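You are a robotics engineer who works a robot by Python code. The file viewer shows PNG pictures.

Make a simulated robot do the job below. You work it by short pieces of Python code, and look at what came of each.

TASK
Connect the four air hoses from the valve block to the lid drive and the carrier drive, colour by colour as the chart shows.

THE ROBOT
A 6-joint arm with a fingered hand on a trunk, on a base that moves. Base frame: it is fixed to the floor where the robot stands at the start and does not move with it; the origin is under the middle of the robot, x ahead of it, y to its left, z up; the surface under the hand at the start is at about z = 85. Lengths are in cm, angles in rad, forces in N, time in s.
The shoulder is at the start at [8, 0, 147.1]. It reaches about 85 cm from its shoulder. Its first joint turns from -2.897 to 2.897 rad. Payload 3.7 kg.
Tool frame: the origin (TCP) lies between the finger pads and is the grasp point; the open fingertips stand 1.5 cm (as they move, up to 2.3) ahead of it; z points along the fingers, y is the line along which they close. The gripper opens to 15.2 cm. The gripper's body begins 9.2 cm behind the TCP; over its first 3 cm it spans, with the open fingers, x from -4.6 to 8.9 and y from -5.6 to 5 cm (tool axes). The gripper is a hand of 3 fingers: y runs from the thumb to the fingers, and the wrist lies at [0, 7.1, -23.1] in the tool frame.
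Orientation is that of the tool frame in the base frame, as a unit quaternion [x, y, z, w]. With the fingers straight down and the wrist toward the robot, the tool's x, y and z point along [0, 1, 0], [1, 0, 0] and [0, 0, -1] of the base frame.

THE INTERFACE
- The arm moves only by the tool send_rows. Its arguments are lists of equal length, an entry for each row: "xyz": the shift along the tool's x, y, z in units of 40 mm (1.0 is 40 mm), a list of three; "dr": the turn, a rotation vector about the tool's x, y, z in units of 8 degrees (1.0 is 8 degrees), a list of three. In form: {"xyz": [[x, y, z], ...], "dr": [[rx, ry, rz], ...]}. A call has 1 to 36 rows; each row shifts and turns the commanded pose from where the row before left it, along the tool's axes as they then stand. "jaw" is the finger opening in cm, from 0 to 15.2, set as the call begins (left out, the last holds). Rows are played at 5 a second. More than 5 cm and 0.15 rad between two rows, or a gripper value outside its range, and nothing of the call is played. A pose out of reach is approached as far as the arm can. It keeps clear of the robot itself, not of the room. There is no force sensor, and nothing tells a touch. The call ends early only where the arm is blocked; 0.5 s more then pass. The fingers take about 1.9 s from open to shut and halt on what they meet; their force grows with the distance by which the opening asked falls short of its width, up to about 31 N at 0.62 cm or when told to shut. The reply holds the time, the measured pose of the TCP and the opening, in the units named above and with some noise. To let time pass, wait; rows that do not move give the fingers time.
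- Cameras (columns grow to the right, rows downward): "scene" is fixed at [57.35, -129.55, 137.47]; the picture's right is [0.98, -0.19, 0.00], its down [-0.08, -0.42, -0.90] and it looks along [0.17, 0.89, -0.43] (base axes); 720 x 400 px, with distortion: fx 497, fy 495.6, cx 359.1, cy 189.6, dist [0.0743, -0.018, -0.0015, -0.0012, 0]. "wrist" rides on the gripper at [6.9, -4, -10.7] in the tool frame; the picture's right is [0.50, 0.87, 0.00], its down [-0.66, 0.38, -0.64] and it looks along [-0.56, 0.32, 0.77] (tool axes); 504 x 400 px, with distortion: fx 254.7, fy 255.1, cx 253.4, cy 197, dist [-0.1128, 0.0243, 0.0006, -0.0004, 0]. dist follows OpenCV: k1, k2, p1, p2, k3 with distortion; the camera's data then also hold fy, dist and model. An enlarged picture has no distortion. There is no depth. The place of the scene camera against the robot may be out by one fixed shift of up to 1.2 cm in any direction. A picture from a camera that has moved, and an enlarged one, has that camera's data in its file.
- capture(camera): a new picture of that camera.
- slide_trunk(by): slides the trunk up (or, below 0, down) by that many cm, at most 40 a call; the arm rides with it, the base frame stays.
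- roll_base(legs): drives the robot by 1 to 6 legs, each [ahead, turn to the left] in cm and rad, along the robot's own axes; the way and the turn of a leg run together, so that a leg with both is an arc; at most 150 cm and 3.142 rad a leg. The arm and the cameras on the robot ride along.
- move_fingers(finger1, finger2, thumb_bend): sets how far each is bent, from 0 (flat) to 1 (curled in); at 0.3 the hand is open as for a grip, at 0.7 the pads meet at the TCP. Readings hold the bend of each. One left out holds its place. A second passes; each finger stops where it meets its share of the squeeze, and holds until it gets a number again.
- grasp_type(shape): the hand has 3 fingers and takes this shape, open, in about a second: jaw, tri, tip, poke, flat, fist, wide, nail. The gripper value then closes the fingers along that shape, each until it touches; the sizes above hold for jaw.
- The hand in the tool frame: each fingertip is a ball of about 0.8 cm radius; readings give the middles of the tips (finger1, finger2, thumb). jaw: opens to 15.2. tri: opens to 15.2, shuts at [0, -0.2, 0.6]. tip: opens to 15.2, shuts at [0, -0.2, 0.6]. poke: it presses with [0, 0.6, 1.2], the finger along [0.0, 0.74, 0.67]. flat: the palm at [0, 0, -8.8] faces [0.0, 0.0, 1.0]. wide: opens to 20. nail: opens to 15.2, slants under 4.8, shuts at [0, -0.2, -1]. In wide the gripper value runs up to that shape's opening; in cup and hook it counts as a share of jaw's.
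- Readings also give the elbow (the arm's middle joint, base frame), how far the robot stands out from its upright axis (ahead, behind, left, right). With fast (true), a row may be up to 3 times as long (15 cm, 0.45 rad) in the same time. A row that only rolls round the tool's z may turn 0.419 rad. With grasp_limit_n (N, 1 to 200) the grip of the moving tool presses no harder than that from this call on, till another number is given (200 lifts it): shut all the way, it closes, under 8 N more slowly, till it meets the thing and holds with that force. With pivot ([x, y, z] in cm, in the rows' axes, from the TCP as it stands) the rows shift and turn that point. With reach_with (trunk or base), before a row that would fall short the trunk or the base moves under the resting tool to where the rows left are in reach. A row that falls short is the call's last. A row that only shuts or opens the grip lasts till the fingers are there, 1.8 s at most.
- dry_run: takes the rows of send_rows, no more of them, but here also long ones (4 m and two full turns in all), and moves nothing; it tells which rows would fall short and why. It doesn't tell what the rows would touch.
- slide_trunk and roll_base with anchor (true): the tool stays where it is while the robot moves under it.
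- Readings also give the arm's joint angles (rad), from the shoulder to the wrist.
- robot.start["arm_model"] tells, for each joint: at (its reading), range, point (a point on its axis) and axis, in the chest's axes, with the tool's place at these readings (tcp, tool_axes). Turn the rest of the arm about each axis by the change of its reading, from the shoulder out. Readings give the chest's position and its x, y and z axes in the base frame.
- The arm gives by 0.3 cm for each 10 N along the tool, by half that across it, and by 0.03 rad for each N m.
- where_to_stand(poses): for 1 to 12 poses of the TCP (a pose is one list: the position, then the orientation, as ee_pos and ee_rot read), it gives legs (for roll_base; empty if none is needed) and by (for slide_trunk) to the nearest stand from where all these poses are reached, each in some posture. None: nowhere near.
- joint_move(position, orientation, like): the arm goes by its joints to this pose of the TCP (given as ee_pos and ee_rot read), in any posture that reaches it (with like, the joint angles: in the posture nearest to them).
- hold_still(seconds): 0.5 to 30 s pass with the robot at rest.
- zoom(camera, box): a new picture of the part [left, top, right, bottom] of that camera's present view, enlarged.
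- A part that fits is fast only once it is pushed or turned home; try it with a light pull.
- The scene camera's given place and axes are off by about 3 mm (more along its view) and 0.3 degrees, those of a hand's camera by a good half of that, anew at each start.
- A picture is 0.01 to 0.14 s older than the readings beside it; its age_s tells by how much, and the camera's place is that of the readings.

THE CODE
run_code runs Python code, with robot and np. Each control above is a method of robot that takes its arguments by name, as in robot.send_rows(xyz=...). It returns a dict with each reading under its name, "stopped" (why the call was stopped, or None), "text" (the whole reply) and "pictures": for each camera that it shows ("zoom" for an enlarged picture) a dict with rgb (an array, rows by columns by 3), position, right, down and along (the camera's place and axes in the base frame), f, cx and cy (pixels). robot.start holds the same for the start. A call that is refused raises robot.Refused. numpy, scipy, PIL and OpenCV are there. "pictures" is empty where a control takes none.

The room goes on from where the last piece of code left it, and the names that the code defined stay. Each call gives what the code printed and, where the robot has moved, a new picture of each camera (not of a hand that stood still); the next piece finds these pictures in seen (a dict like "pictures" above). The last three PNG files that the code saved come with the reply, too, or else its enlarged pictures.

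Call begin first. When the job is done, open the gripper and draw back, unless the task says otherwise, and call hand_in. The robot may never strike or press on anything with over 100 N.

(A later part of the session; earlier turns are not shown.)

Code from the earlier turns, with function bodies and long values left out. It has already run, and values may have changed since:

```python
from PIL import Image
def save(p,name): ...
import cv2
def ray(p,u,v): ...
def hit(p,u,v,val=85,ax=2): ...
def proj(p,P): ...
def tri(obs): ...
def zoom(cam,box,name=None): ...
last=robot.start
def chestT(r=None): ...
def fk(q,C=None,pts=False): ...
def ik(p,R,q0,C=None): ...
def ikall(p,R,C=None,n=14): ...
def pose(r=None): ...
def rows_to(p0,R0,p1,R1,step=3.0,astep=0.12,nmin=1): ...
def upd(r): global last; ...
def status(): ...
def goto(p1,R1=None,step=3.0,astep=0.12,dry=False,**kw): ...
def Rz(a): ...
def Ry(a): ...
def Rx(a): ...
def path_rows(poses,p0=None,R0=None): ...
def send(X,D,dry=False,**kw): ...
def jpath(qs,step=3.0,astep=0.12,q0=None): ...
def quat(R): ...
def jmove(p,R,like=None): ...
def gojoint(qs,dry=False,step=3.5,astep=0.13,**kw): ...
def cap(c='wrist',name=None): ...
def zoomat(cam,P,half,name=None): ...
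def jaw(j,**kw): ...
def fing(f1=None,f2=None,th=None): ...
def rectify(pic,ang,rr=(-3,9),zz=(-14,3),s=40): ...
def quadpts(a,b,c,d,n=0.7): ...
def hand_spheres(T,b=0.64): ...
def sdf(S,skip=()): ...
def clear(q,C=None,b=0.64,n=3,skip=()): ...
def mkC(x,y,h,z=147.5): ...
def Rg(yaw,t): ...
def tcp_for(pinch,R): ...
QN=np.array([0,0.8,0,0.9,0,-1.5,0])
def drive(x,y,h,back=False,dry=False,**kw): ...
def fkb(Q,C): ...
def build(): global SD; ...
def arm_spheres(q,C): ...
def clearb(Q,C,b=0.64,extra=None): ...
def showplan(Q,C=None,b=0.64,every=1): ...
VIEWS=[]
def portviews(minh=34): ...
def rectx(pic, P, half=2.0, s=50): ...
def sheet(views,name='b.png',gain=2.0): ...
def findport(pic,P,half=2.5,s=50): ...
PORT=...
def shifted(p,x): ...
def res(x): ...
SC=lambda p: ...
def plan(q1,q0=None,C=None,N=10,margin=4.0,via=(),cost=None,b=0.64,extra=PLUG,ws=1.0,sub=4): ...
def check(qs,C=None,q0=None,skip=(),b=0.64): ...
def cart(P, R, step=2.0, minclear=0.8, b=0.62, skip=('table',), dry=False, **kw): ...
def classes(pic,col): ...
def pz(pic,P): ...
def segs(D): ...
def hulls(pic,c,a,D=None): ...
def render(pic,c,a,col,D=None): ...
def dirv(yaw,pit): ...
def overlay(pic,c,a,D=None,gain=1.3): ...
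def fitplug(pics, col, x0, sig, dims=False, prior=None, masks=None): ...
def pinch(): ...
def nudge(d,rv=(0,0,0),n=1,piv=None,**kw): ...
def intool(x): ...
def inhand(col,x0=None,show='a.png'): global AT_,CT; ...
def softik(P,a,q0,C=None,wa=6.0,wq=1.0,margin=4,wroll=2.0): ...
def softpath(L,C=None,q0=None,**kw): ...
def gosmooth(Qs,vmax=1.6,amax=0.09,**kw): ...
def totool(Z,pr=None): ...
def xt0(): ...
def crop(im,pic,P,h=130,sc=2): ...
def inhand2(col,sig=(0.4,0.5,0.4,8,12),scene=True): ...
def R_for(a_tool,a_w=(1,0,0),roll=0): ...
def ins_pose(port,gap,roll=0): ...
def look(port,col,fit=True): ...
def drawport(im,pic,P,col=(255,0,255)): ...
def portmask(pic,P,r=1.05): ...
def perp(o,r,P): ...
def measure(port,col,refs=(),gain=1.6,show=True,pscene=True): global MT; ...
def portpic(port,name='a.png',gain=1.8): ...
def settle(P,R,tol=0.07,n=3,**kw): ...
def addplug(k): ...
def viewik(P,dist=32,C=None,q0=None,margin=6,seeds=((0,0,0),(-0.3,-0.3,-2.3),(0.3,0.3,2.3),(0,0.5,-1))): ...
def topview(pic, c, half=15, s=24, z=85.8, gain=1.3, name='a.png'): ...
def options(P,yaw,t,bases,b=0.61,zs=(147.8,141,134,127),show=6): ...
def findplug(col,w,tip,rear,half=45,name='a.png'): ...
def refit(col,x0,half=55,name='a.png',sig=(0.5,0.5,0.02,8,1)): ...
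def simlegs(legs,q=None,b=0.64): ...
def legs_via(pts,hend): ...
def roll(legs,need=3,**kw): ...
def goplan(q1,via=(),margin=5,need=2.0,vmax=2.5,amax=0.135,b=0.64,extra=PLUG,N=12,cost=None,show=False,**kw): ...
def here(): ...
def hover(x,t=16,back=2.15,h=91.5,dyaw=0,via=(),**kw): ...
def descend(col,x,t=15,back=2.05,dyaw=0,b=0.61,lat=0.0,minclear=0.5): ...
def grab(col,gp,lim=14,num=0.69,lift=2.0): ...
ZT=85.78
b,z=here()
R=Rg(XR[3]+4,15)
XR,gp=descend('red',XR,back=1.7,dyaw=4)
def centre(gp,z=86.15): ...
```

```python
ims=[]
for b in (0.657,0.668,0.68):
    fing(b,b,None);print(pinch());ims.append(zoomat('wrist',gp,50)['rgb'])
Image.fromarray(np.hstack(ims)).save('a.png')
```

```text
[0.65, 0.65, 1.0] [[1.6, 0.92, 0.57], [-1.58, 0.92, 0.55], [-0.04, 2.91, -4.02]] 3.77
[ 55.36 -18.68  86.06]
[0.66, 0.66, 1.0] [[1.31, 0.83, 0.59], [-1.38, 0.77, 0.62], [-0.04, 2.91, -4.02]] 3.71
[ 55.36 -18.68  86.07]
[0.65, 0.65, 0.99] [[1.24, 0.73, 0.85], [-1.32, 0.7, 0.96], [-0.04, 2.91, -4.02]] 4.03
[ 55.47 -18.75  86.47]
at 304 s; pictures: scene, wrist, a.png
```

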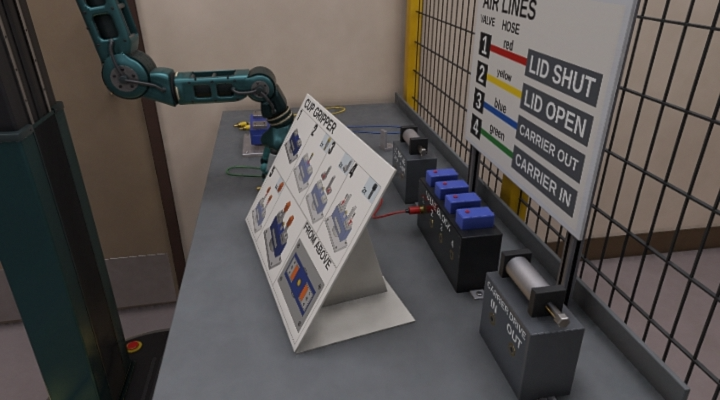

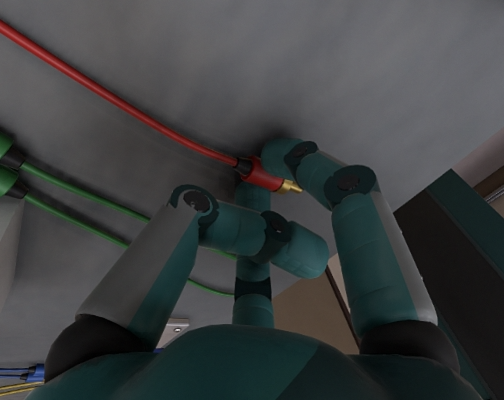

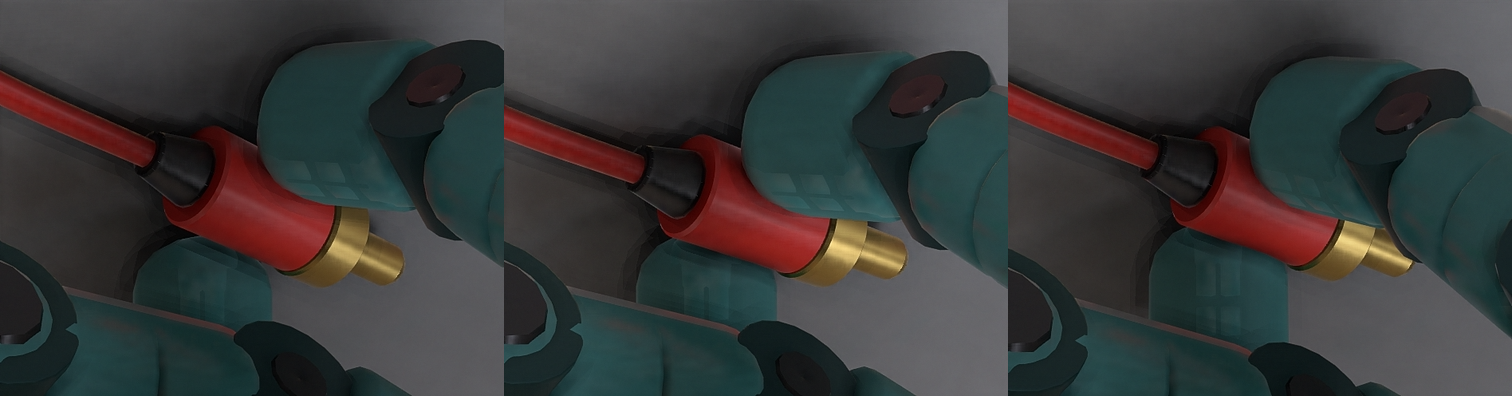

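```python
nudge((0,0,3),n=5);print(pinch(),last['fingertips'])
CT=np.array([-0.1,2.3,1.7]);AT_=dirv(93,15)
x,Zs=inhand2('red',sig=(0.1,0.5,0.1,8,4),scene=False)
AT_=dirv(x[3],15)
p1,R1=ins_pose('ls',1.2);C2=mkC(25.5,-16.8,-0.006,147.0);print(ik(p1,R1,QN,C2),ik(p1+[2.3,0,0],R1,QN,C2))
Q=softpath([((56,-18.7,94),185,15),((58,-18,104),215,45),((63,-17,112),270,60),((70,-19,112),320,45),((72,-22,106),350,25)],wroll=1.0)
```

```text
[ 55.38 -18.73  88.96] [[1.23, 0.7, 0.86], [-1.32, 0.7, 0.96], [-0.04, 2.91, -4.02]]
in hand [-0.44  2.51  2.01 93.21 10.61] 188
(array([ 0.24,  0.66,  0.  ,  0.8 , -0.13, -1.88, -0.31]), np.float64(1.6172477562340677e-14)) (array([ 0.23,  0.81,  0.  ,  0.49, -0.12, -1.72, -0.28]), np.float64(3.537088064122947e-12))
[ 0.1   0.22  0.    1.57  0.16 -1.63  2.96] [ 56.  -18.7  94. ] plug yaw/pitch -172 14 roll -0.13 [('arm-sign', 6.1), ('hand-sign', 6.5)]
[-0.33  0.4   0.    1.47 -0.37 -1.97  2.58] [ 58.1 -18.1 104. ] plug yaw/pitch -147 38 roll 0.26 [('hand-lever', 3.4), ('hand-wbox', 8.6)]
[-0.6   0.24  0.    1.76 -0.73 -1.97  1.67] [ 63.  -17.  111.9] plug yaw/pitch -94 60 roll 0.18 [('hand-lever', 7.0), ('hand-sign', 12.6)]
[-0.33  0.18  0.    2.04 -0.39 -1.97  0.86] [ 70.  -19.  111.9] plug yaw/pitch -43 49 roll 0.01 [('hand-lever', 8.9), ('hand-sign', 9.8)]
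[-0.08  0.18  0.    1.93 -0.24 -1.97  0.23] [ 72.1 -22.  105.8] plug yaw/pitch -10 36 roll -0.17 [('hand-lever', 5.4), ('hand-sign', 6.4)]
at 306 s; pictures: scene, wrist, a.png
```

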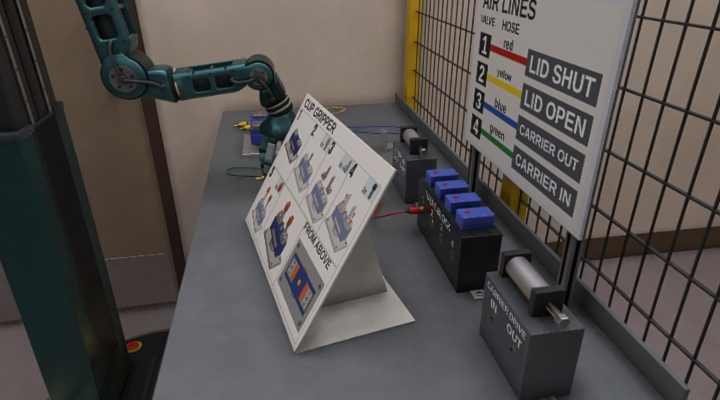

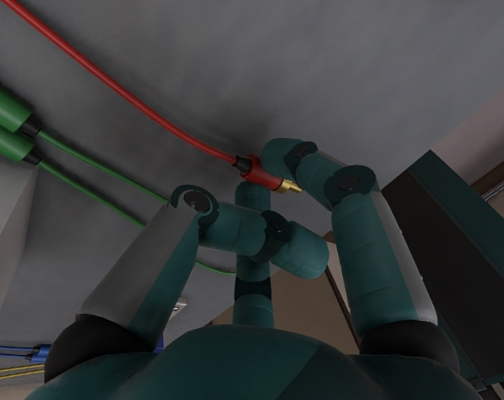

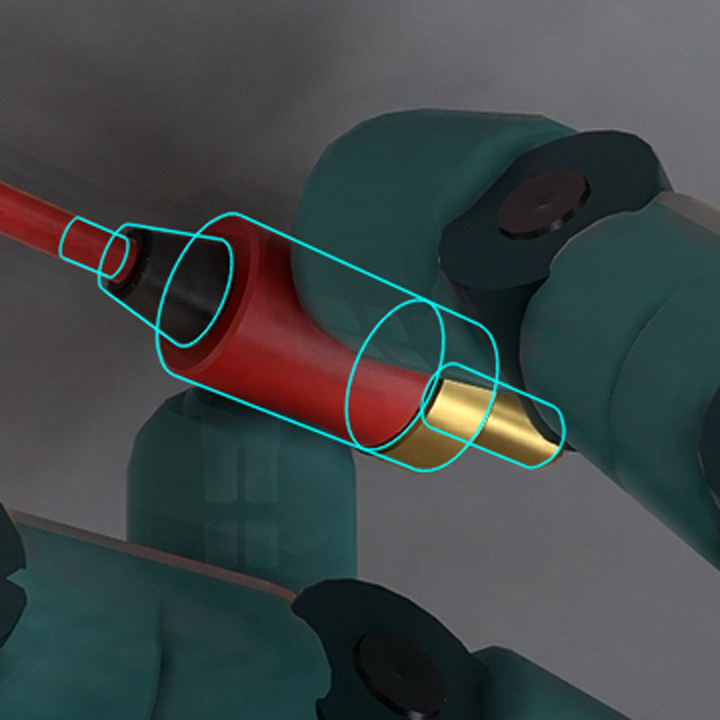

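```python
m=check(Q,skip=('table',))
gosmooth(Q,vmax=1.8,amax=0.12)
upd(robot.slide_trunk(by=-0.7))
roll([[8.0,0]],need=2)
```

```text
min clear [('hand-lever', 3.1), ('hand-wbox', 6.0), ('arm-sign', 6.1), ('hand-sign', 6.3), ('arm-lever', 8.4)]
35 rows
p [ 70.99 -21.78 105.45] z [ 0.72 -0.33 -0.61] x [ 0.29  0.94 -0.17] open 4.01 q [-0.08  0.17  0.    1.93 -0.25 -1.96  0.24] base [17.41, -16.76, -0.006] chest z 147.67
end 25.4 -16.8 -0.006 arm ('hand-lever', 4.3) column-table 18.5 base 36.0
p [ 78.94 -22.01 104.87] z [ 0.72 -0.33 -0.61] x [ 0.29  0.94 -0.17] open 3.94 q [-0.08  0.17  0.    1.93 -0.25 -1.96  0.24] base [25.54, -16.93, -0.01] chest z 147.2
at 316 s; pictures: scene, wrist
```

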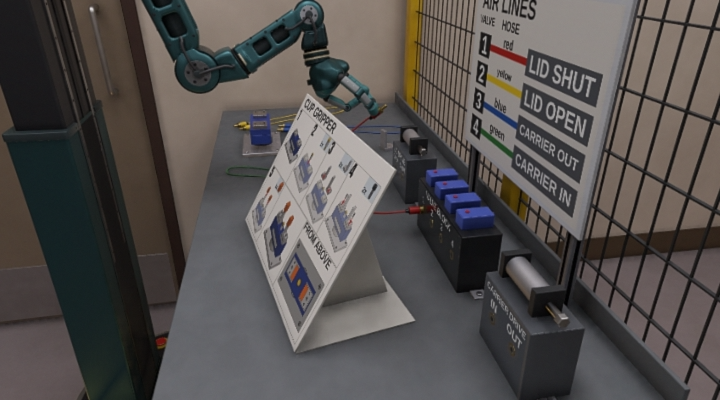

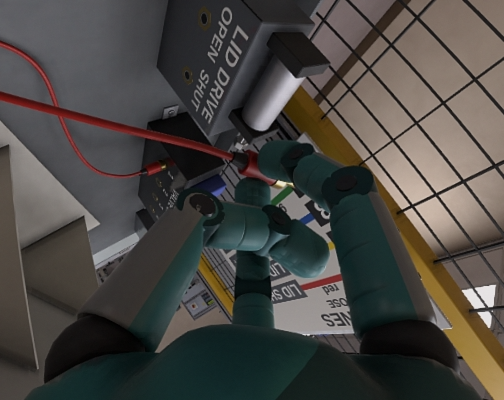

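```python
w,o=portviews()
def triport(k,minq=0.8):
    obs=[]
    for o in VIEWS:
        if k in o:
            Pq,a,b=findport(o[k],np.array(PORT[k]),2.2)
            if a>minq:obs.append((o[k],*pz(o[k],Pq)));print('  ',k,Pq,round(a,2),o[k]['position'])
    if len(obs)>1:print('   =>',tri(obs))
for k in ('lo','ls'):triport(k)
x,Zs=inhand2('red')
```

```text
lo [ 85.4  -22.57  90.85] 0.92 [ 71.37 -23.43 111.2 ]
   lo [ 85.4  -22.51  90.69] 0.94 [ 70.93 -11.54 106.92]
   => (array([ 85.52, -22.57,  90.61]), array([0.04, 0.04]))
   ls [ 85.4  -28.69  90.71] 0.92 [ 75.04 -26.44 110.6 ]
   ls [ 85.4  -28.43  90.85] 0.92 [ 71.37 -23.43 111.2 ]
   ls [ 85.4  -28.43  90.69] 0.93 [ 70.93 -11.54 106.92]
   => (array([ 85.57, -28.62,  90.5 ]), array([0.12, 0.12, 0.01]))
in hand [ 0.37  1.86  1.99 91.61 11.28] 680
at 316 s; pictures: a.png
```

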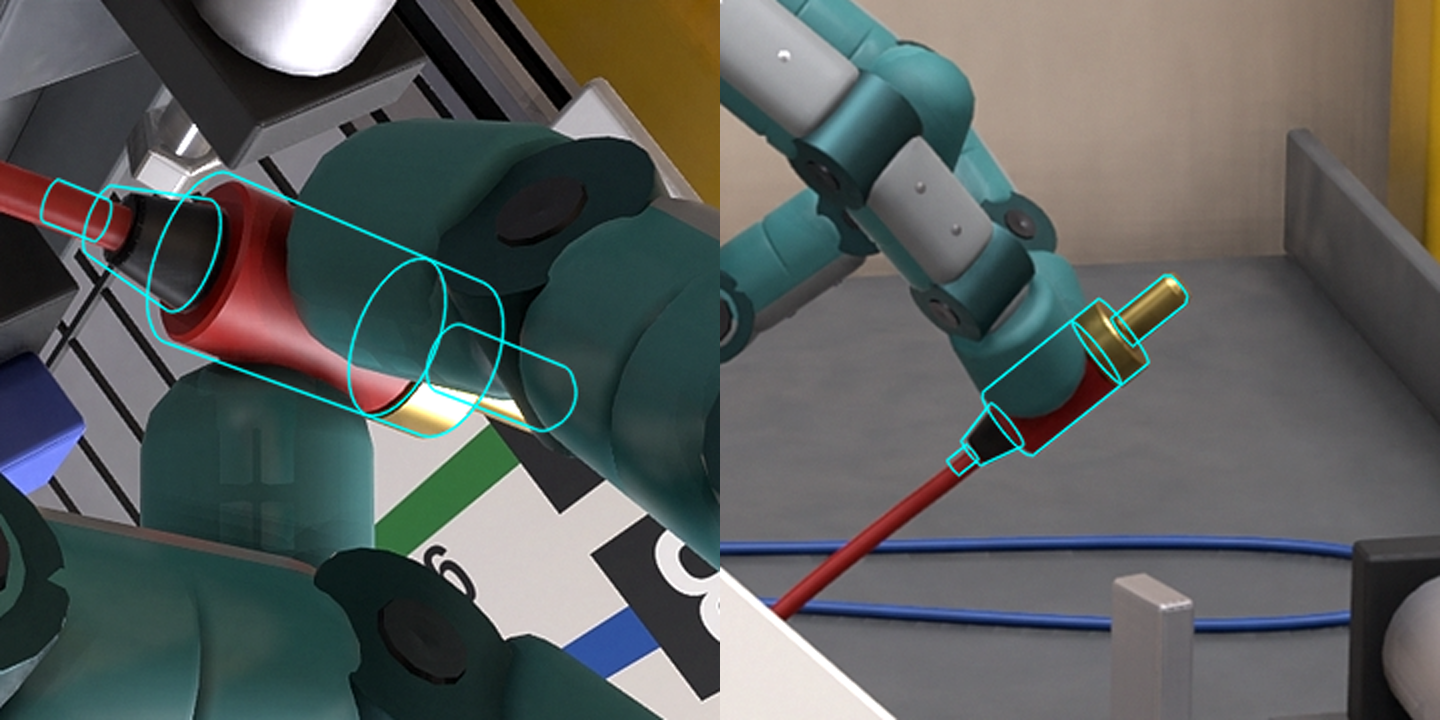

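```python
PORT['lo']=[85.5,-22.57,90.64];PORT['ls']=[85.5,-28.57,90.64]
CT=np.array([0.15,2.05,2.0]);AT_=dirv(92,11.5)
def grippic():return zoom('wrist',[215,125,325,212])['rgb']
ims=[grippic()];print(last['fingertips'])
nudge((0,0,0),grasp_limit_n=8);print(last['fingertips']);ims.append(grippic())
p1,R1=ins_pose('ls',1.0);q1,e=ik(p1,R1,QN);print(q1,e)
Q=plan(q1,margin=3,N=8);check(Q[1:])
Image.fromarray(np.hstack(ims)).save('a.png')
```

```text
[[1.14, 0.51, 0.92], [-1.06, 0.59, 0.81], [-0.04, 2.91, -4.02]]
[[1.23, 0.68, 0.87], [-1.17, 0.71, 0.96], [-0.06, 2.98, -4.16]]
[ 0.22  0.76  0.    0.6  -0.13 -1.84 -0.27] 2.3451330959055853e-10
min clear [('hand-lid', 2.2), ('hand-lever', 3.4), ('hand-lidc', 3.7), ('hand-brk', 4.2), ('hand-table', 4.3)]
at 317 s; pictures: scene, wrist, a.png
```

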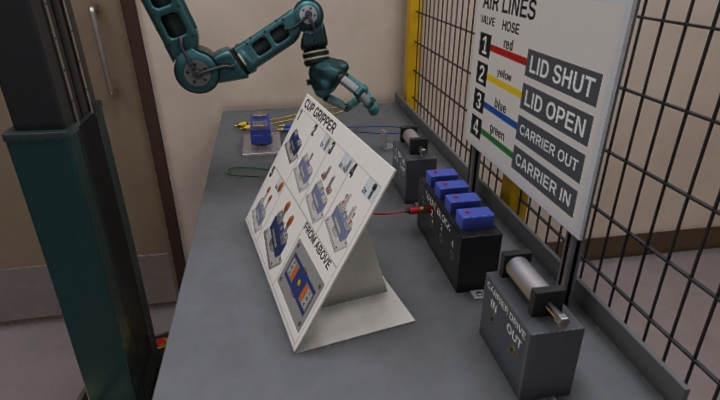

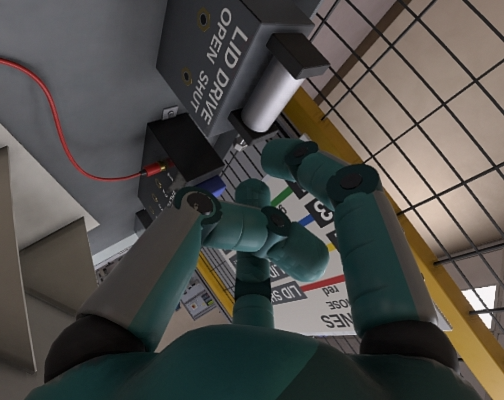

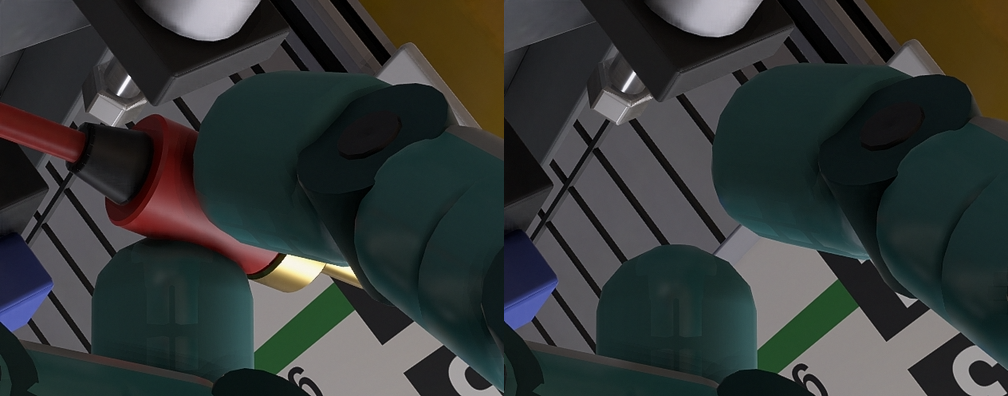

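```python
nudge((0,0,0),grasp_limit_n=200)
q1=viewik((72,-21,85),dist=30)
goplan(q1,extra=None);w=cap('wrist');topview(w,(68,-20),20,20)
```

```text
0.4 [ 0.31 -0.07  0.    2.19  0.72 -1.62  1.92] cam [ 72. -20. 115.] [('hand-sign', 5.9), ('arm-sign', 8.1)]
0.4 [ 0.31 -0.07  0.    2.19  0.72 -1.62  1.92] cam [ 72. -20. 115.] [('hand-sign', 5.9), ('arm-sign', 8.1)]
0.5 [-0.22  0.56  0.    1.25 -0.91 -1.97 -1.89] cam [ 72. -21. 115.] [('hand-lever', 7.8), ('hand-lidc', 7.9)]
min clear [('hand-lever', 4.8), ('hand-sign', 5.4), ('hand-lidc', 6.9), ('arm-sign', 7.8), ('hand-lid', 9.4)]
22 rows
p [ 67.67 -20.19 102.41] z [ 0.29 -0.05 -0.96] x [ 0.81 -0.51  0.27] open 4.0 q [ 0.3  -0.07  0.    2.19  0.71 -1.62  1.93] base [25.53, -16.93, -0.01] chest z 147.24
at 323 s; pictures: scene, wrist, a.png
```

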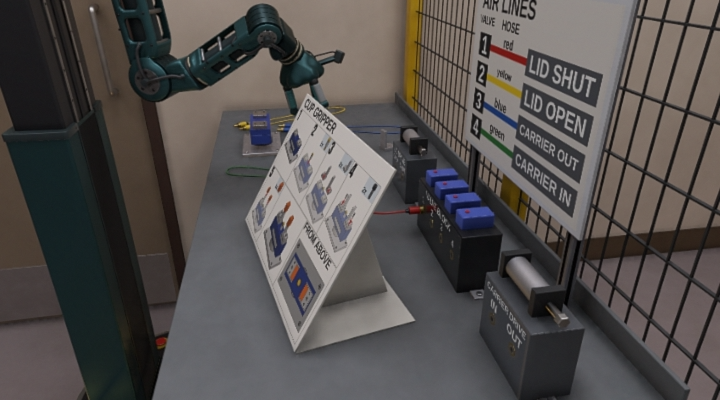

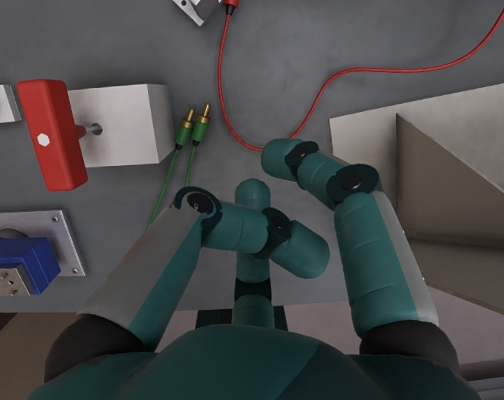

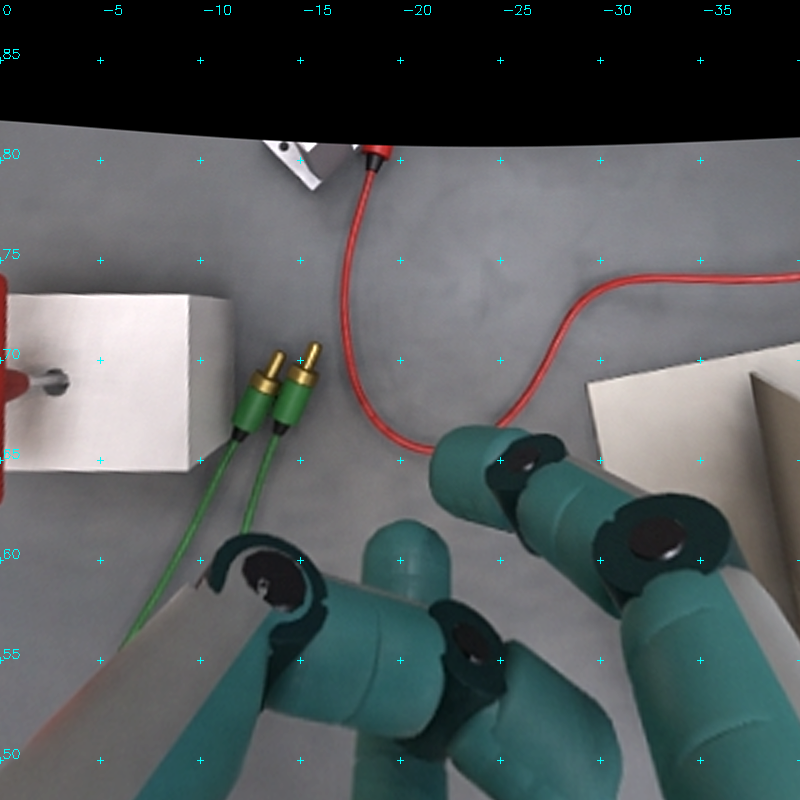

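```python
Z=zoom('wrist',[150,0,290,111],'a.png')
print([hit(w,*uv,85.2) for uv in ((226,20),(221,50),(219,80),(221,110),(232,137))],'bracket corner',hit(w,201,27,85.3))
b,z=here()
for yaw in (90,-90):
  for t in (0,10):
    for P in ((75.5,-17.6,86.3),(66,-20,86.3),(56,-21,86.3)):
        print(yaw,t,P);options(P,yaw,t,b,b=0.7,zs=z)
```

```text
[array([ 79.09, -18.27,  85.2 ]), array([ 76.24, -17.58,  85.2 ]), array([ 73.24, -17.16,  85.2 ]), array([ 70.06, -17.15,  85.2 ]), array([ 66.97, -18.21,  85.2 ])] bracket corner [ 78.52 -15.68  85.3 ]
90 0 (75.5, -17.6, 86.3)
   (25.53, -16.93, -0.01, 147.24) [-0.14  0.43  0.    0.98 -0.69 -1.53 -1.37] 0.48 [('hand-brk', -0.5), ('hand-wbox', 3.7)]
90 0 (66, -20, 86.3)
   (25.53, -16.93, -0.01, 147.24) [-0.11  0.1   0.    1.47 -0.7  -1.63 -1.49] 0.38 [('hand-sign', 4.8), ('hand-wbox', 5.9)]
90 0 (56, -21, 86.3)
   (25.53, -16.93, -0.01, 147.24) [-0.1  -0.2   0.    1.78 -0.7  -1.64 -1.51] 0.36 [('hand-sign', 4.4), ('arm-sign', 8.7)]
90 10 (75.5, -17.6, 86.3)
   (25.53, -16.93, -0.01, 147.24) [-0.04  0.41  0.    1.04 -0.53 -1.48 -1.48] 0.52 [('hand-brk', -0.4), ('hand-wbox', 4.5)]
90 10 (66, -20, 86.3)
   (25.53, -16.93, -0.01, 147.24) [ 0.02  0.09  0.    1.5  -0.52 -1.57 -1.61] 0.43 [('hand-sign', 3.1), ('arm-sign', 6.4)]
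90 10 (56, -21, 86.3)
   (25.53, -16.93, -0.01, 147.24) [ 0.08 -0.2   0.    1.81 -0.52 -1.56 -1.67] 0.45 [('hand-sign', 2.5), ('arm-sign', 5.8)]
-90 0 (75.5, -17.6, 86.3)
   (25.53, -16.93, -0.01, 147.24) [ 0.15  0.44  0.    0.97  0.69 -1.54  1.34] 0.46 [('hand-brk', -0.5), ('hand-wbox', 1.4)]
-90 0 (66, -20, 86.3)
   (25.53, -16.93, -0.01, 147.24) [ 0.26  0.13  0.    1.42  0.68 -1.73  1.35] 0.27 [('arm-sign', 0.7), ('hand-wbox', 2.5)]
-90 0 (56, -21, 86.3)
   (25.53, -16.93, -0.01, 147.24) [ 0.41 -0.14  0.    1.73  0.66 -1.85  1.25] 0.16 [('arm-sign', 3.8), ('hand-wbox', 4.0)]
-90 10 (75.5, -17.6, 86.3)
   (25.53, -16.93, -0.01, 147.24) [ 0.05  0.41  0.    1.04  0.52 -1.5   1.46] 0.51 [('hand-brk', -0.4), ('hand-wbox', 1.1)]
-90 10 (66, -20, 86.3)
   (25.53, -16.93, -0.01, 147.24) [ 0.14  0.1   0.    1.49  0.52 -1.66  1.45] 0.34 [('hand-wbox', 0.9), ('hand-lever', 3.3)]
-90 10 (56, -21, 86.3)
   (25.53, -16.93, -0.01, 147.24) [ 0.25 -0.18  0.    1.8   0.51 -1.74  1.37] 0.27 [('hand-wbox', 2.2), ('hand-lever', 4.4)]
at 323 s; pictures: a.png
```

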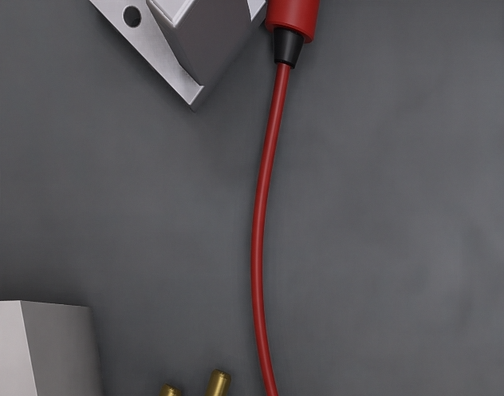

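```python
fing(0.7,0.7,1.0)
o=options((73.8,-16.9,90),90,0,b,b=0.7,zs=z)
goplan(o[0][2],extra=None,b=0.7,need=1.0,via=[[0.1,0.2,0,2.0,0,-1.8,0]])
R=Rg(90,0);cart((73.8,-16.9,87.3),R,step=1,b=0.7,minclear=0.3);settle((73.8,-16.9,87.3),R,0.12)
Z=zoomat('wrist',(73.8,-17.2,85.3),70,'a.png');print([hit(Z,*pz(Z,np.array([x_,-17.2,85.2])),85.2) for x_ in (73,)])
topview(Z,(74,-17.5),6,50,z=85.25,name='b.png');
```

```text
[0.7, 0.7, 1.0] [[0.8, 0.44, 0.57], [-0.85, 0.49, 0.58], [0.04, 2.97, -4.1]] 3.86
   (25.53, -16.93, -0.01, 147.24) [-0.16  0.34  0.    1.26 -0.69 -1.69 -1.47] 0.31 [('hand-brk', 2.7), ('hand-wbox', 3.0)]
min clear [('hand-brk', 2.6), ('hand-wbox', 3.1), ('hand-sign', 4.9), ('arm-sign', 5.1), ('hand-lever', 5.3)]
36 rows
p [ 74.03 -17.96  90.47] z [-0.    0.01 -1.  ] x [-1. -0.  0.] open 3.94 q [-0.16  0.34  0.    1.26 -0.69 -1.7  -1.48] base [25.53, -16.93, -0.01] chest z 147.24
cart: worst ('hand-brk', 1.4) ikerr 0.0 q [-0.17  0.35  0.    1.14 -0.69 -1.61 -1.4 ]
  pinch [ 73.75 -16.89  87.33] ang err [ 0.23 -0.    0.23]
  settled [ 73.75 -16.89  87.33]
[array([ 73. , -17.2,  85.2])]
at 333 s; pictures: scene, wrist, a.png, b.png
```

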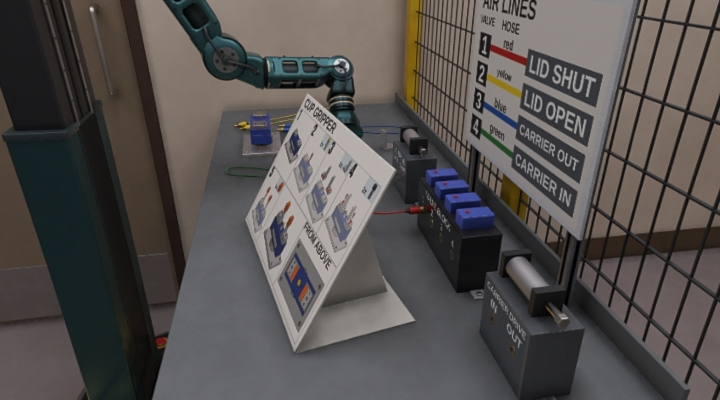

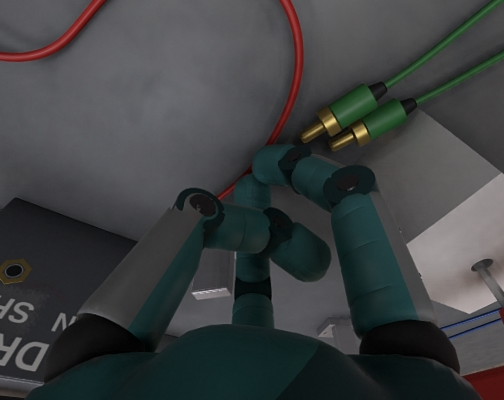

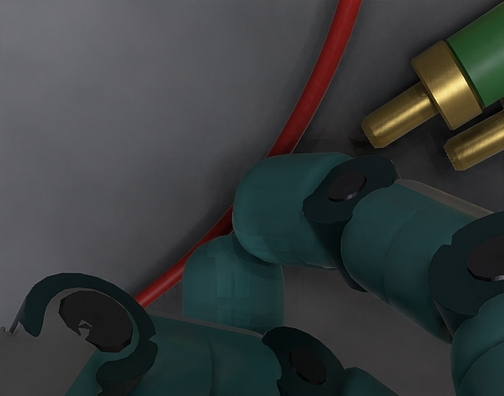

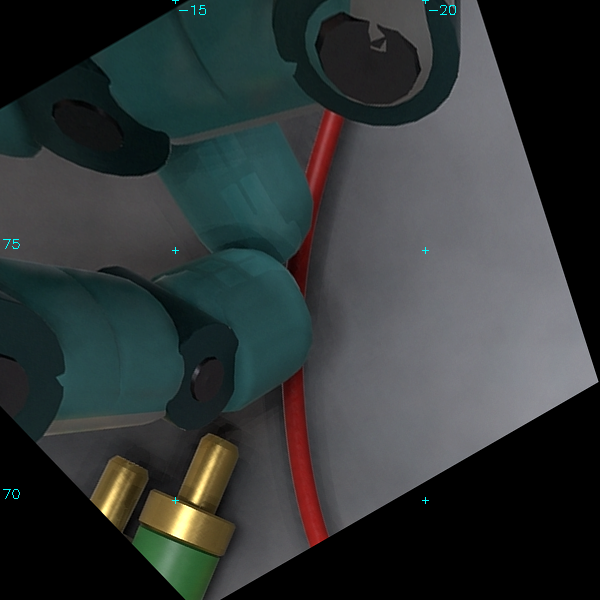

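```python
nudge((0,-0.25,-0.6),n=2);print(pinch())
for i in range(3):
    nudge((0,0,-0.17));print(pinch())
ims=[cap('wrist')['rgb']]
nudge((-4,-1.7,0),n=6);print(pinch());ims.append(cap('wrist')['rgb'])
Image.fromarray(np.hstack(ims)).save('a.png')
```

```text
[ 73.78 -17.26  86.75]
[ 73.77 -17.02  86.5 ]
[ 73.81 -17.04  86.33]
[ 73.81 -17.14  86.3 ]
[ 69.77 -18.91  86.14]
at 337 s; pictures: scene, wrist, a.png
```

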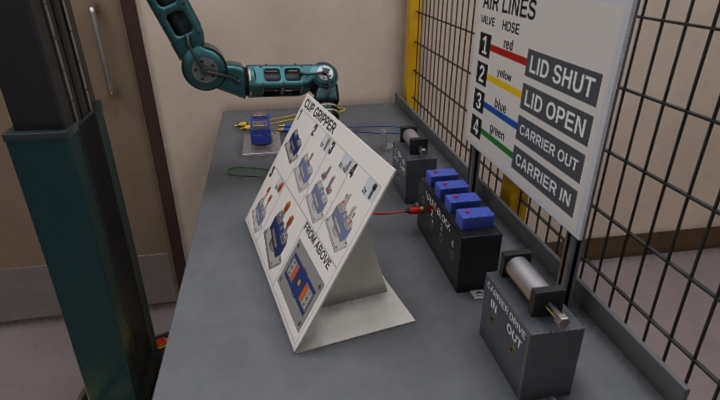

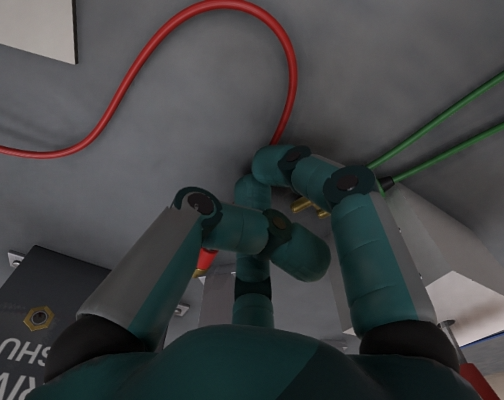

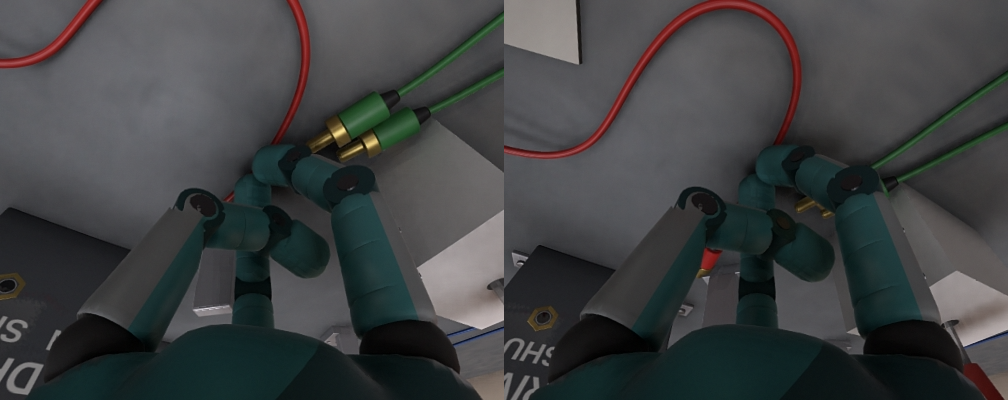

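```python
w=cap('wrist');print('plug',hit(w,205,262,85.8),'loop',[hit(w,*uv,85.2).round(1) for uv in ((277,140),(293,80),(270,22),(215,4),(160,35),(110,110))])
for i in range(3):
    nudge((0,0,-0.1));print(pinch())
```

```text
plug [ 79.06 -18.85  85.8 ] loop [array([ 67.8, -19.5,  85.2]), array([ 64.7, -20.6,  85.2]), array([ 63.2, -22.8,  85.2]), array([ 63.8, -25.1,  85.2]), array([ 66. , -26.7,  85.2]), array([ 70.5, -27.9,  85.2])]
[ 69.76 -18.89  86.12]
[ 69.77 -18.89  86.09]
[ 69.77 -18.86  86.07]
at 339 s; pictures: scene, wrist
```

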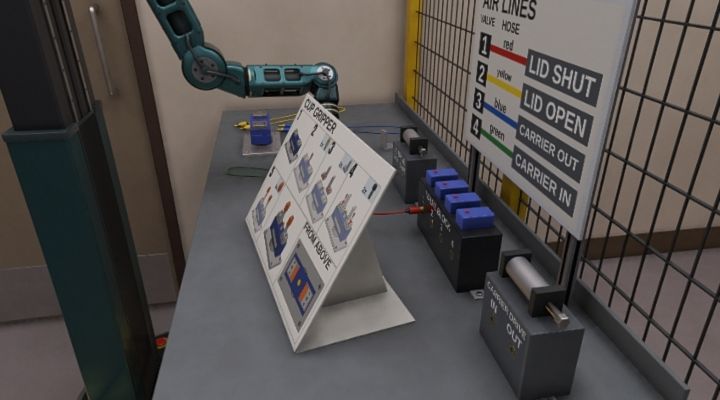

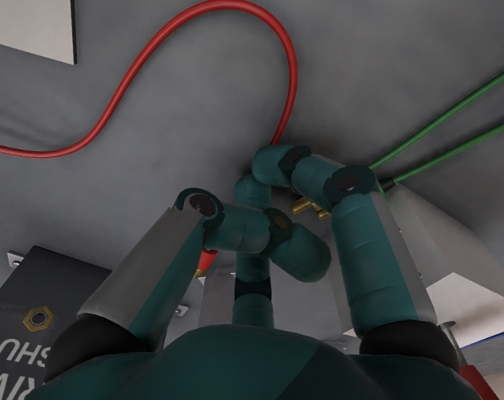

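```python
nudge((0,0,0.15));nudge((-6,-1.3,0),n=8);print(pinch());w=cap('wrist','a.png')
nudge((-7,-0.5,0),n=9);print(pinch())
```

```text
[ 63.82 -20.11  86.15]
[ 56.94 -20.6   86.27]
at 344 s; pictures: scene, wrist, a.png
```

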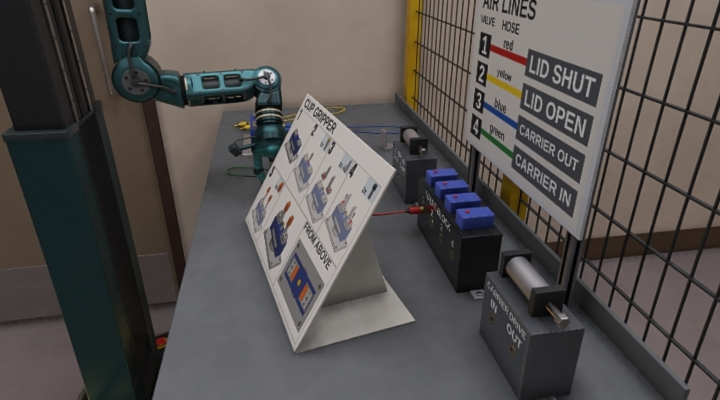

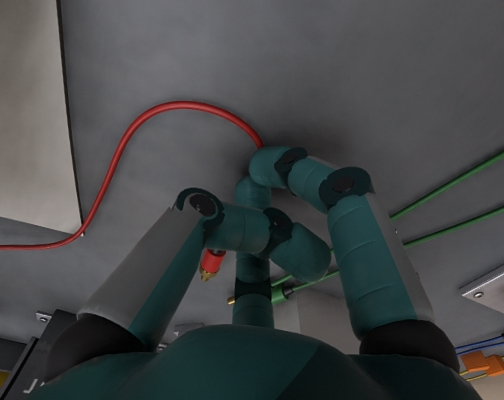

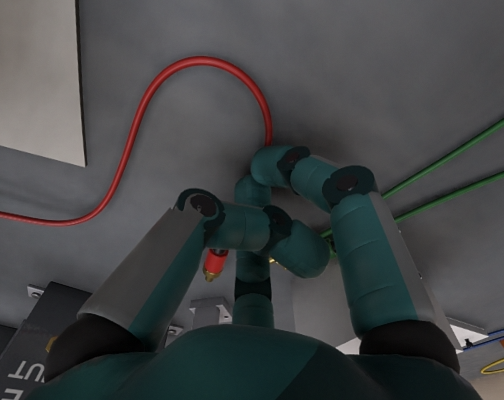

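```python
nudge((0,0,8),n=5);w=cap('wrist');topview(w,(66,-20),14,28,name='b.png')
```

```text
at 345 s; pictures: scene, wrist, b.png
```

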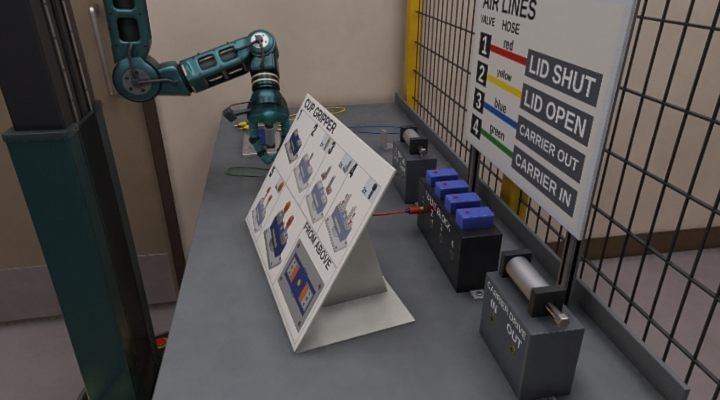

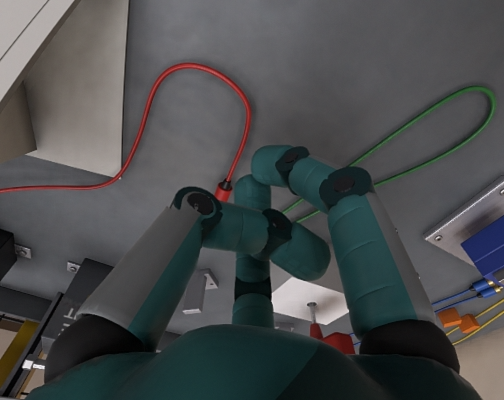

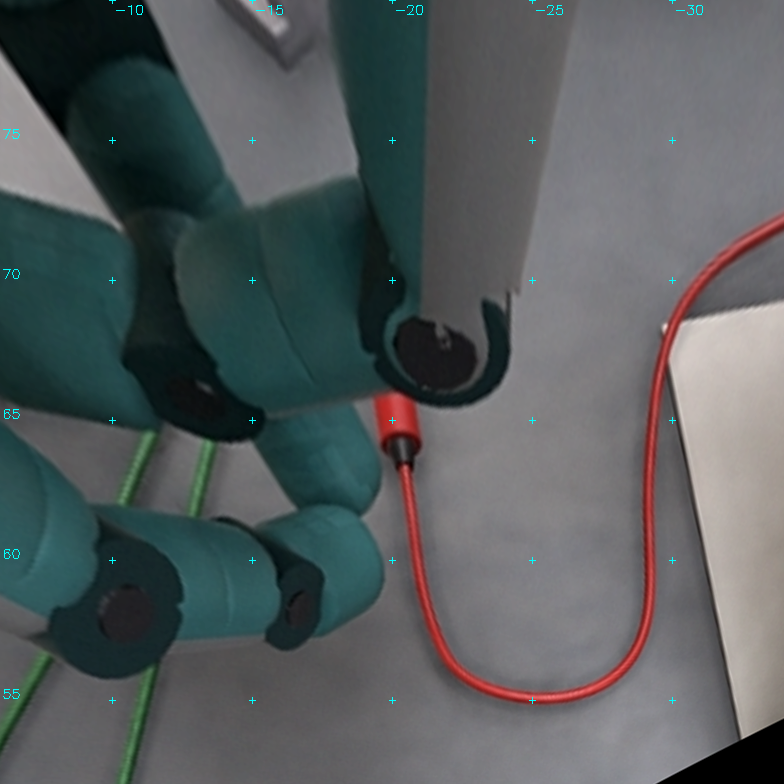

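```python
XR=np.array([67.1,-20.0,ZT,6,0])
for h in (86,91):
    print(h);options((65.4,-20.2,h),6,15,[(bx,-16.9,-0.01) for bx in (4,6,8,10,12,14)],zs=(147.8,145,142),show=5)
```

```text
86
   (12, -16.9, -0.01, 147.8) [ 0.06  0.57  0.    0.72 -0.07 -1.72 -0.17] 0.29 [('hand-wbox', 3.2), ('arm-sign', 6.3)]
   (10, -16.9, -0.01, 145) [ 0.06  0.62  0.    0.73 -0.07 -1.79 -0.17] 0.22 [('hand-wbox', 3.2), ('arm-sign', 6.3)]
   (14, -16.9, -0.01, 147.8) [ 0.06  0.47  0.    0.9  -0.08 -1.8  -0.18] 0.2 [('hand-wbox', 3.2), ('arm-sign', 6.3)]
   (8, -16.9, -0.01, 142) [ 0.06  0.68  0.    0.74 -0.07 -1.85 -0.18] 0.15 [('hand-wbox', 3.2), ('arm-sign', 6.3)]
   (12, -16.9, -0.01, 145) [ 0.06  0.53  0.    0.92 -0.08 -1.87 -0.18] 0.13 [('hand-wbox', 3.2), ('arm-sign', 6.3)]
91
   (8, -16.9, -0.01, 147.8) [ 0.06  0.7   0.    0.68 -0.07 -1.81 -0.17] 0.2 [('hand-wbox', 3.4), ('arm-sign', 6.1)]
   (6, -16.9, -0.01, 145) [ 0.05  0.77  0.    0.64 -0.07 -1.84 -0.17] 0.16 [('hand-wbox', 3.4), ('arm-sign', 6.1)]
   (4, -16.9, -0.01, 142) [ 0.05  0.86  0.    0.58 -0.07 -1.87 -0.17] 0.14 [('hand-wbox', 3.4), ('arm-sign', 6.1)]
   (10, -16.9, -0.01, 147.8) [ 0.06  0.59  0.    0.88 -0.08 -1.91 -0.18] 0.1 [('hand-wbox', 3.4), ('arm-sign', 6.1)]
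   (8, -16.9, -0.01, 145) [ 0.06  0.66  0.    0.86 -0.08 -1.95 -0.18] 0.05 [('hand-wbox', 3.4), ('arm-sign', 6.1)]
at 345 s; pictures: none, as the robot has not moved
```

```python
roll([[-15,0]],need=2);upd(robot.slide_trunk(by=0.6))
fing(0.6,0.6,1.0)
hover(XR,t=15,back=1.7,h=91,need=1.5)
XR=refit('red',XR,sig=(1,1,0.02,12,1))
XR,gp=descend('red',XR,back=1.65)
```

```text
end 10.5 -16.8 -0.01 arm ('hand-sign', 6.6) column-table 20.5 base 36.7
p [ 41.88 -21.41  94.5 ] z [-0.   -0.01 -1.  ] x [-1.  0.  0.] open 4.0 q [-0.12 -0.18  0.    2.06 -0.74 -1.88 -1.69] base [10.28, -16.85, -0.009] chest z 147.24
[0.6, 0.6, 1.0] [[2.36, 1.4, 0.53], [-2.22, 1.29, 0.69], [0.05, 2.98, -3.94]] 3.9
   (10.27, -16.85, -0.009, 147.62) [ 0.06  0.69  0.    0.49 -0.07 -1.61 -0.16] 0.09 [('hand-wbox', 3.1), ('arm-sign', 6.3)]
   (10.27, -16.85, -0.009, 147.62) [ 0.06  0.58  0.    0.92 -0.08 -1.92 -0.19] 0.08 [('hand-wbox', 3.4), ('arm-sign', 6.1)]
min clear [('hand-wbox', 3.4), ('hand-sign', 5.4), ('arm-sign', 6.0), ('hand-lever', 7.4), ('arm-lever', 11.0)]
19 rows
p [ 64.72 -20.25  91.62] z [ 0.26  0.03 -0.96] x [-0.11  0.99  0.  ] open 3.9 q [ 0.06  0.57  0.    0.93 -0.08 -1.93 -0.19] base [10.27, -16.85, -0.009] chest z 147.62
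plug [ 66.83 -20.11  85.68   8.87   1.73] 270
[0.61, 0.61, 1.0] [[2.26, 1.33, 0.55], [-2.22, 1.38, 0.7], [0.05, 2.98, -3.94]] 3.84
cart: worst ('hand-wbox', 3.2) ikerr 0.0 q [ 0.06  0.59  0.    0.77 -0.1  -1.79 -0.23]
  pinch [ 65.08 -20.45  87.76] ang err [-0.04  0.15  0.36]
  settled [ 65.24 -20.29  88.04]
plug [ 66.83 -19.8   85.66   8.57   1.35] 276
pinch [ 65.24 -20.46  86.27] want [ 65.2  -20.05  85.66] off [-0.04  0.41]
at 356 s; pictures: scene, wrist, a.png
```

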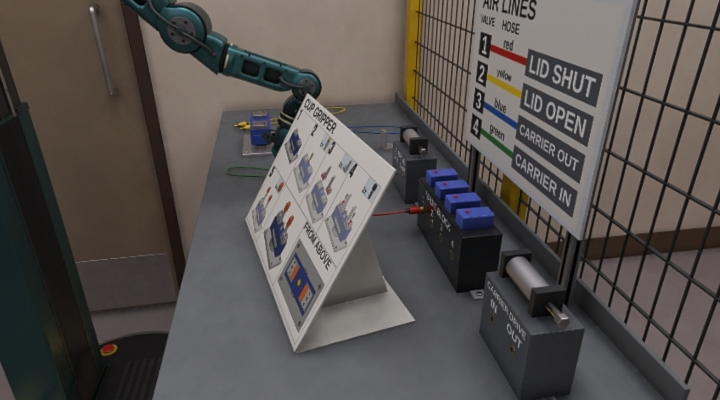

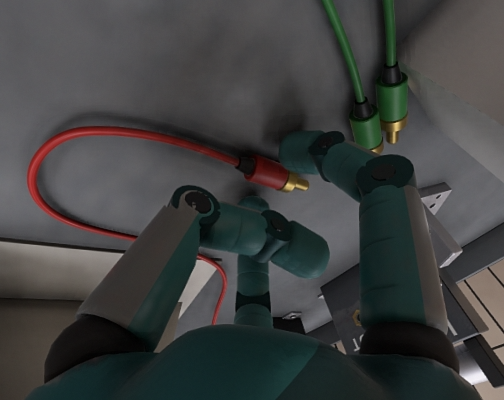

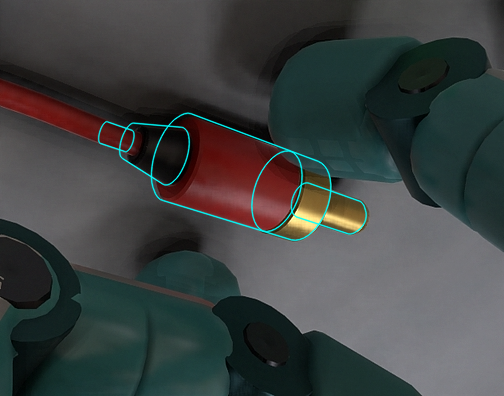

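```python
def centre(gp,z=86.06):
    p=pinch();nudge((gp[0]-p[0],gp[1]-p[1],z-p[2]),n=2,grasp_limit_n=200);print(pinch())
    fing(0.64,0.64,None);fing(0.657,None,None);fing(None,0.657,None)
def lab(im,t):
    im=np.ascontiguousarray(np.clip(im*1.4,0,255).astype(np.uint8));cv2.putText(im,t,(5,20),0,0.6,(255,255,0),2)
    for u in range(50,504,50):
        for v in range(50,396,50):cv2.circle(im,(u,v),1,(255,255,0),-1)
    return im
def strip(ims,name='a.png',n=3):
    ims=list(ims)
    while len(ims)%n and len(ims)>n:ims.append(np.zeros_like(ims[0]))
    Image.fromarray(np.vstack([np.hstack(ims[i:i+n]) for i in range(0,len(ims),n)])).save(name)
centre(gp);ims=[lab(grippic(),'centred')]
nudge((0,0,0),grasp_limit_n=7);fing(0.69,0.69,None);upd(robot.hold_still(seconds=1));print(pinch(),last['fingertips']);ims.append(lab(grippic(),'7N'))
nudge((0,0,2),n=3);print(pinch(),last['fingertips']);ims.append(lab(grippic(),'lifted'))
for i in range(2):
    upd(robot.hold_still(seconds=10));print(last['fingertips']);ims.append(lab(grippic(),'+10s'))
strip(ims)
```

```text
[ 65.28 -20.12  86.05]
[0.64, 0.64, 1.0] [[1.66, 1.04, 0.62], [-1.76, 1.03, 0.64], [0.05, 2.98, -3.94]] 3.78
[0.65, 0.64, 1.0] [[1.64, 0.86, 0.63], [-1.76, 1.03, 0.64], [0.05, 2.98, -3.94]] 3.77
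[0.64, 0.65, 1.0] [[1.64, 0.86, 0.63], [-1.6, 0.9, 0.59], [0.05, 2.98, -3.94]] 3.79
[0.66, 0.65, 1.0] [[1.32, 0.85, 0.73], [-1.48, 0.84, 0.57], [0.05, 2.98, -3.94]] 3.82
[ 65.26 -20.15  86.2 ] [[1.32, 0.85, 0.73], [-1.48, 0.84, 0.57], [0.05, 2.98, -3.94]]
[ 65.29 -19.96  88.08] [[1.35, 0.8, 0.77], [-1.48, 0.84, 0.57], [0.0, 3.01, -3.87]]
[[1.35, 0.8, 0.77], [-1.48, 0.84, 0.57], [0.0, 3.01, -3.87]]
[[1.35, 0.8, 0.77], [-1.48, 0.84, 0.57], [0.0, 3.01, -3.87]]
at 385 s; pictures: scene, wrist, a.png
```

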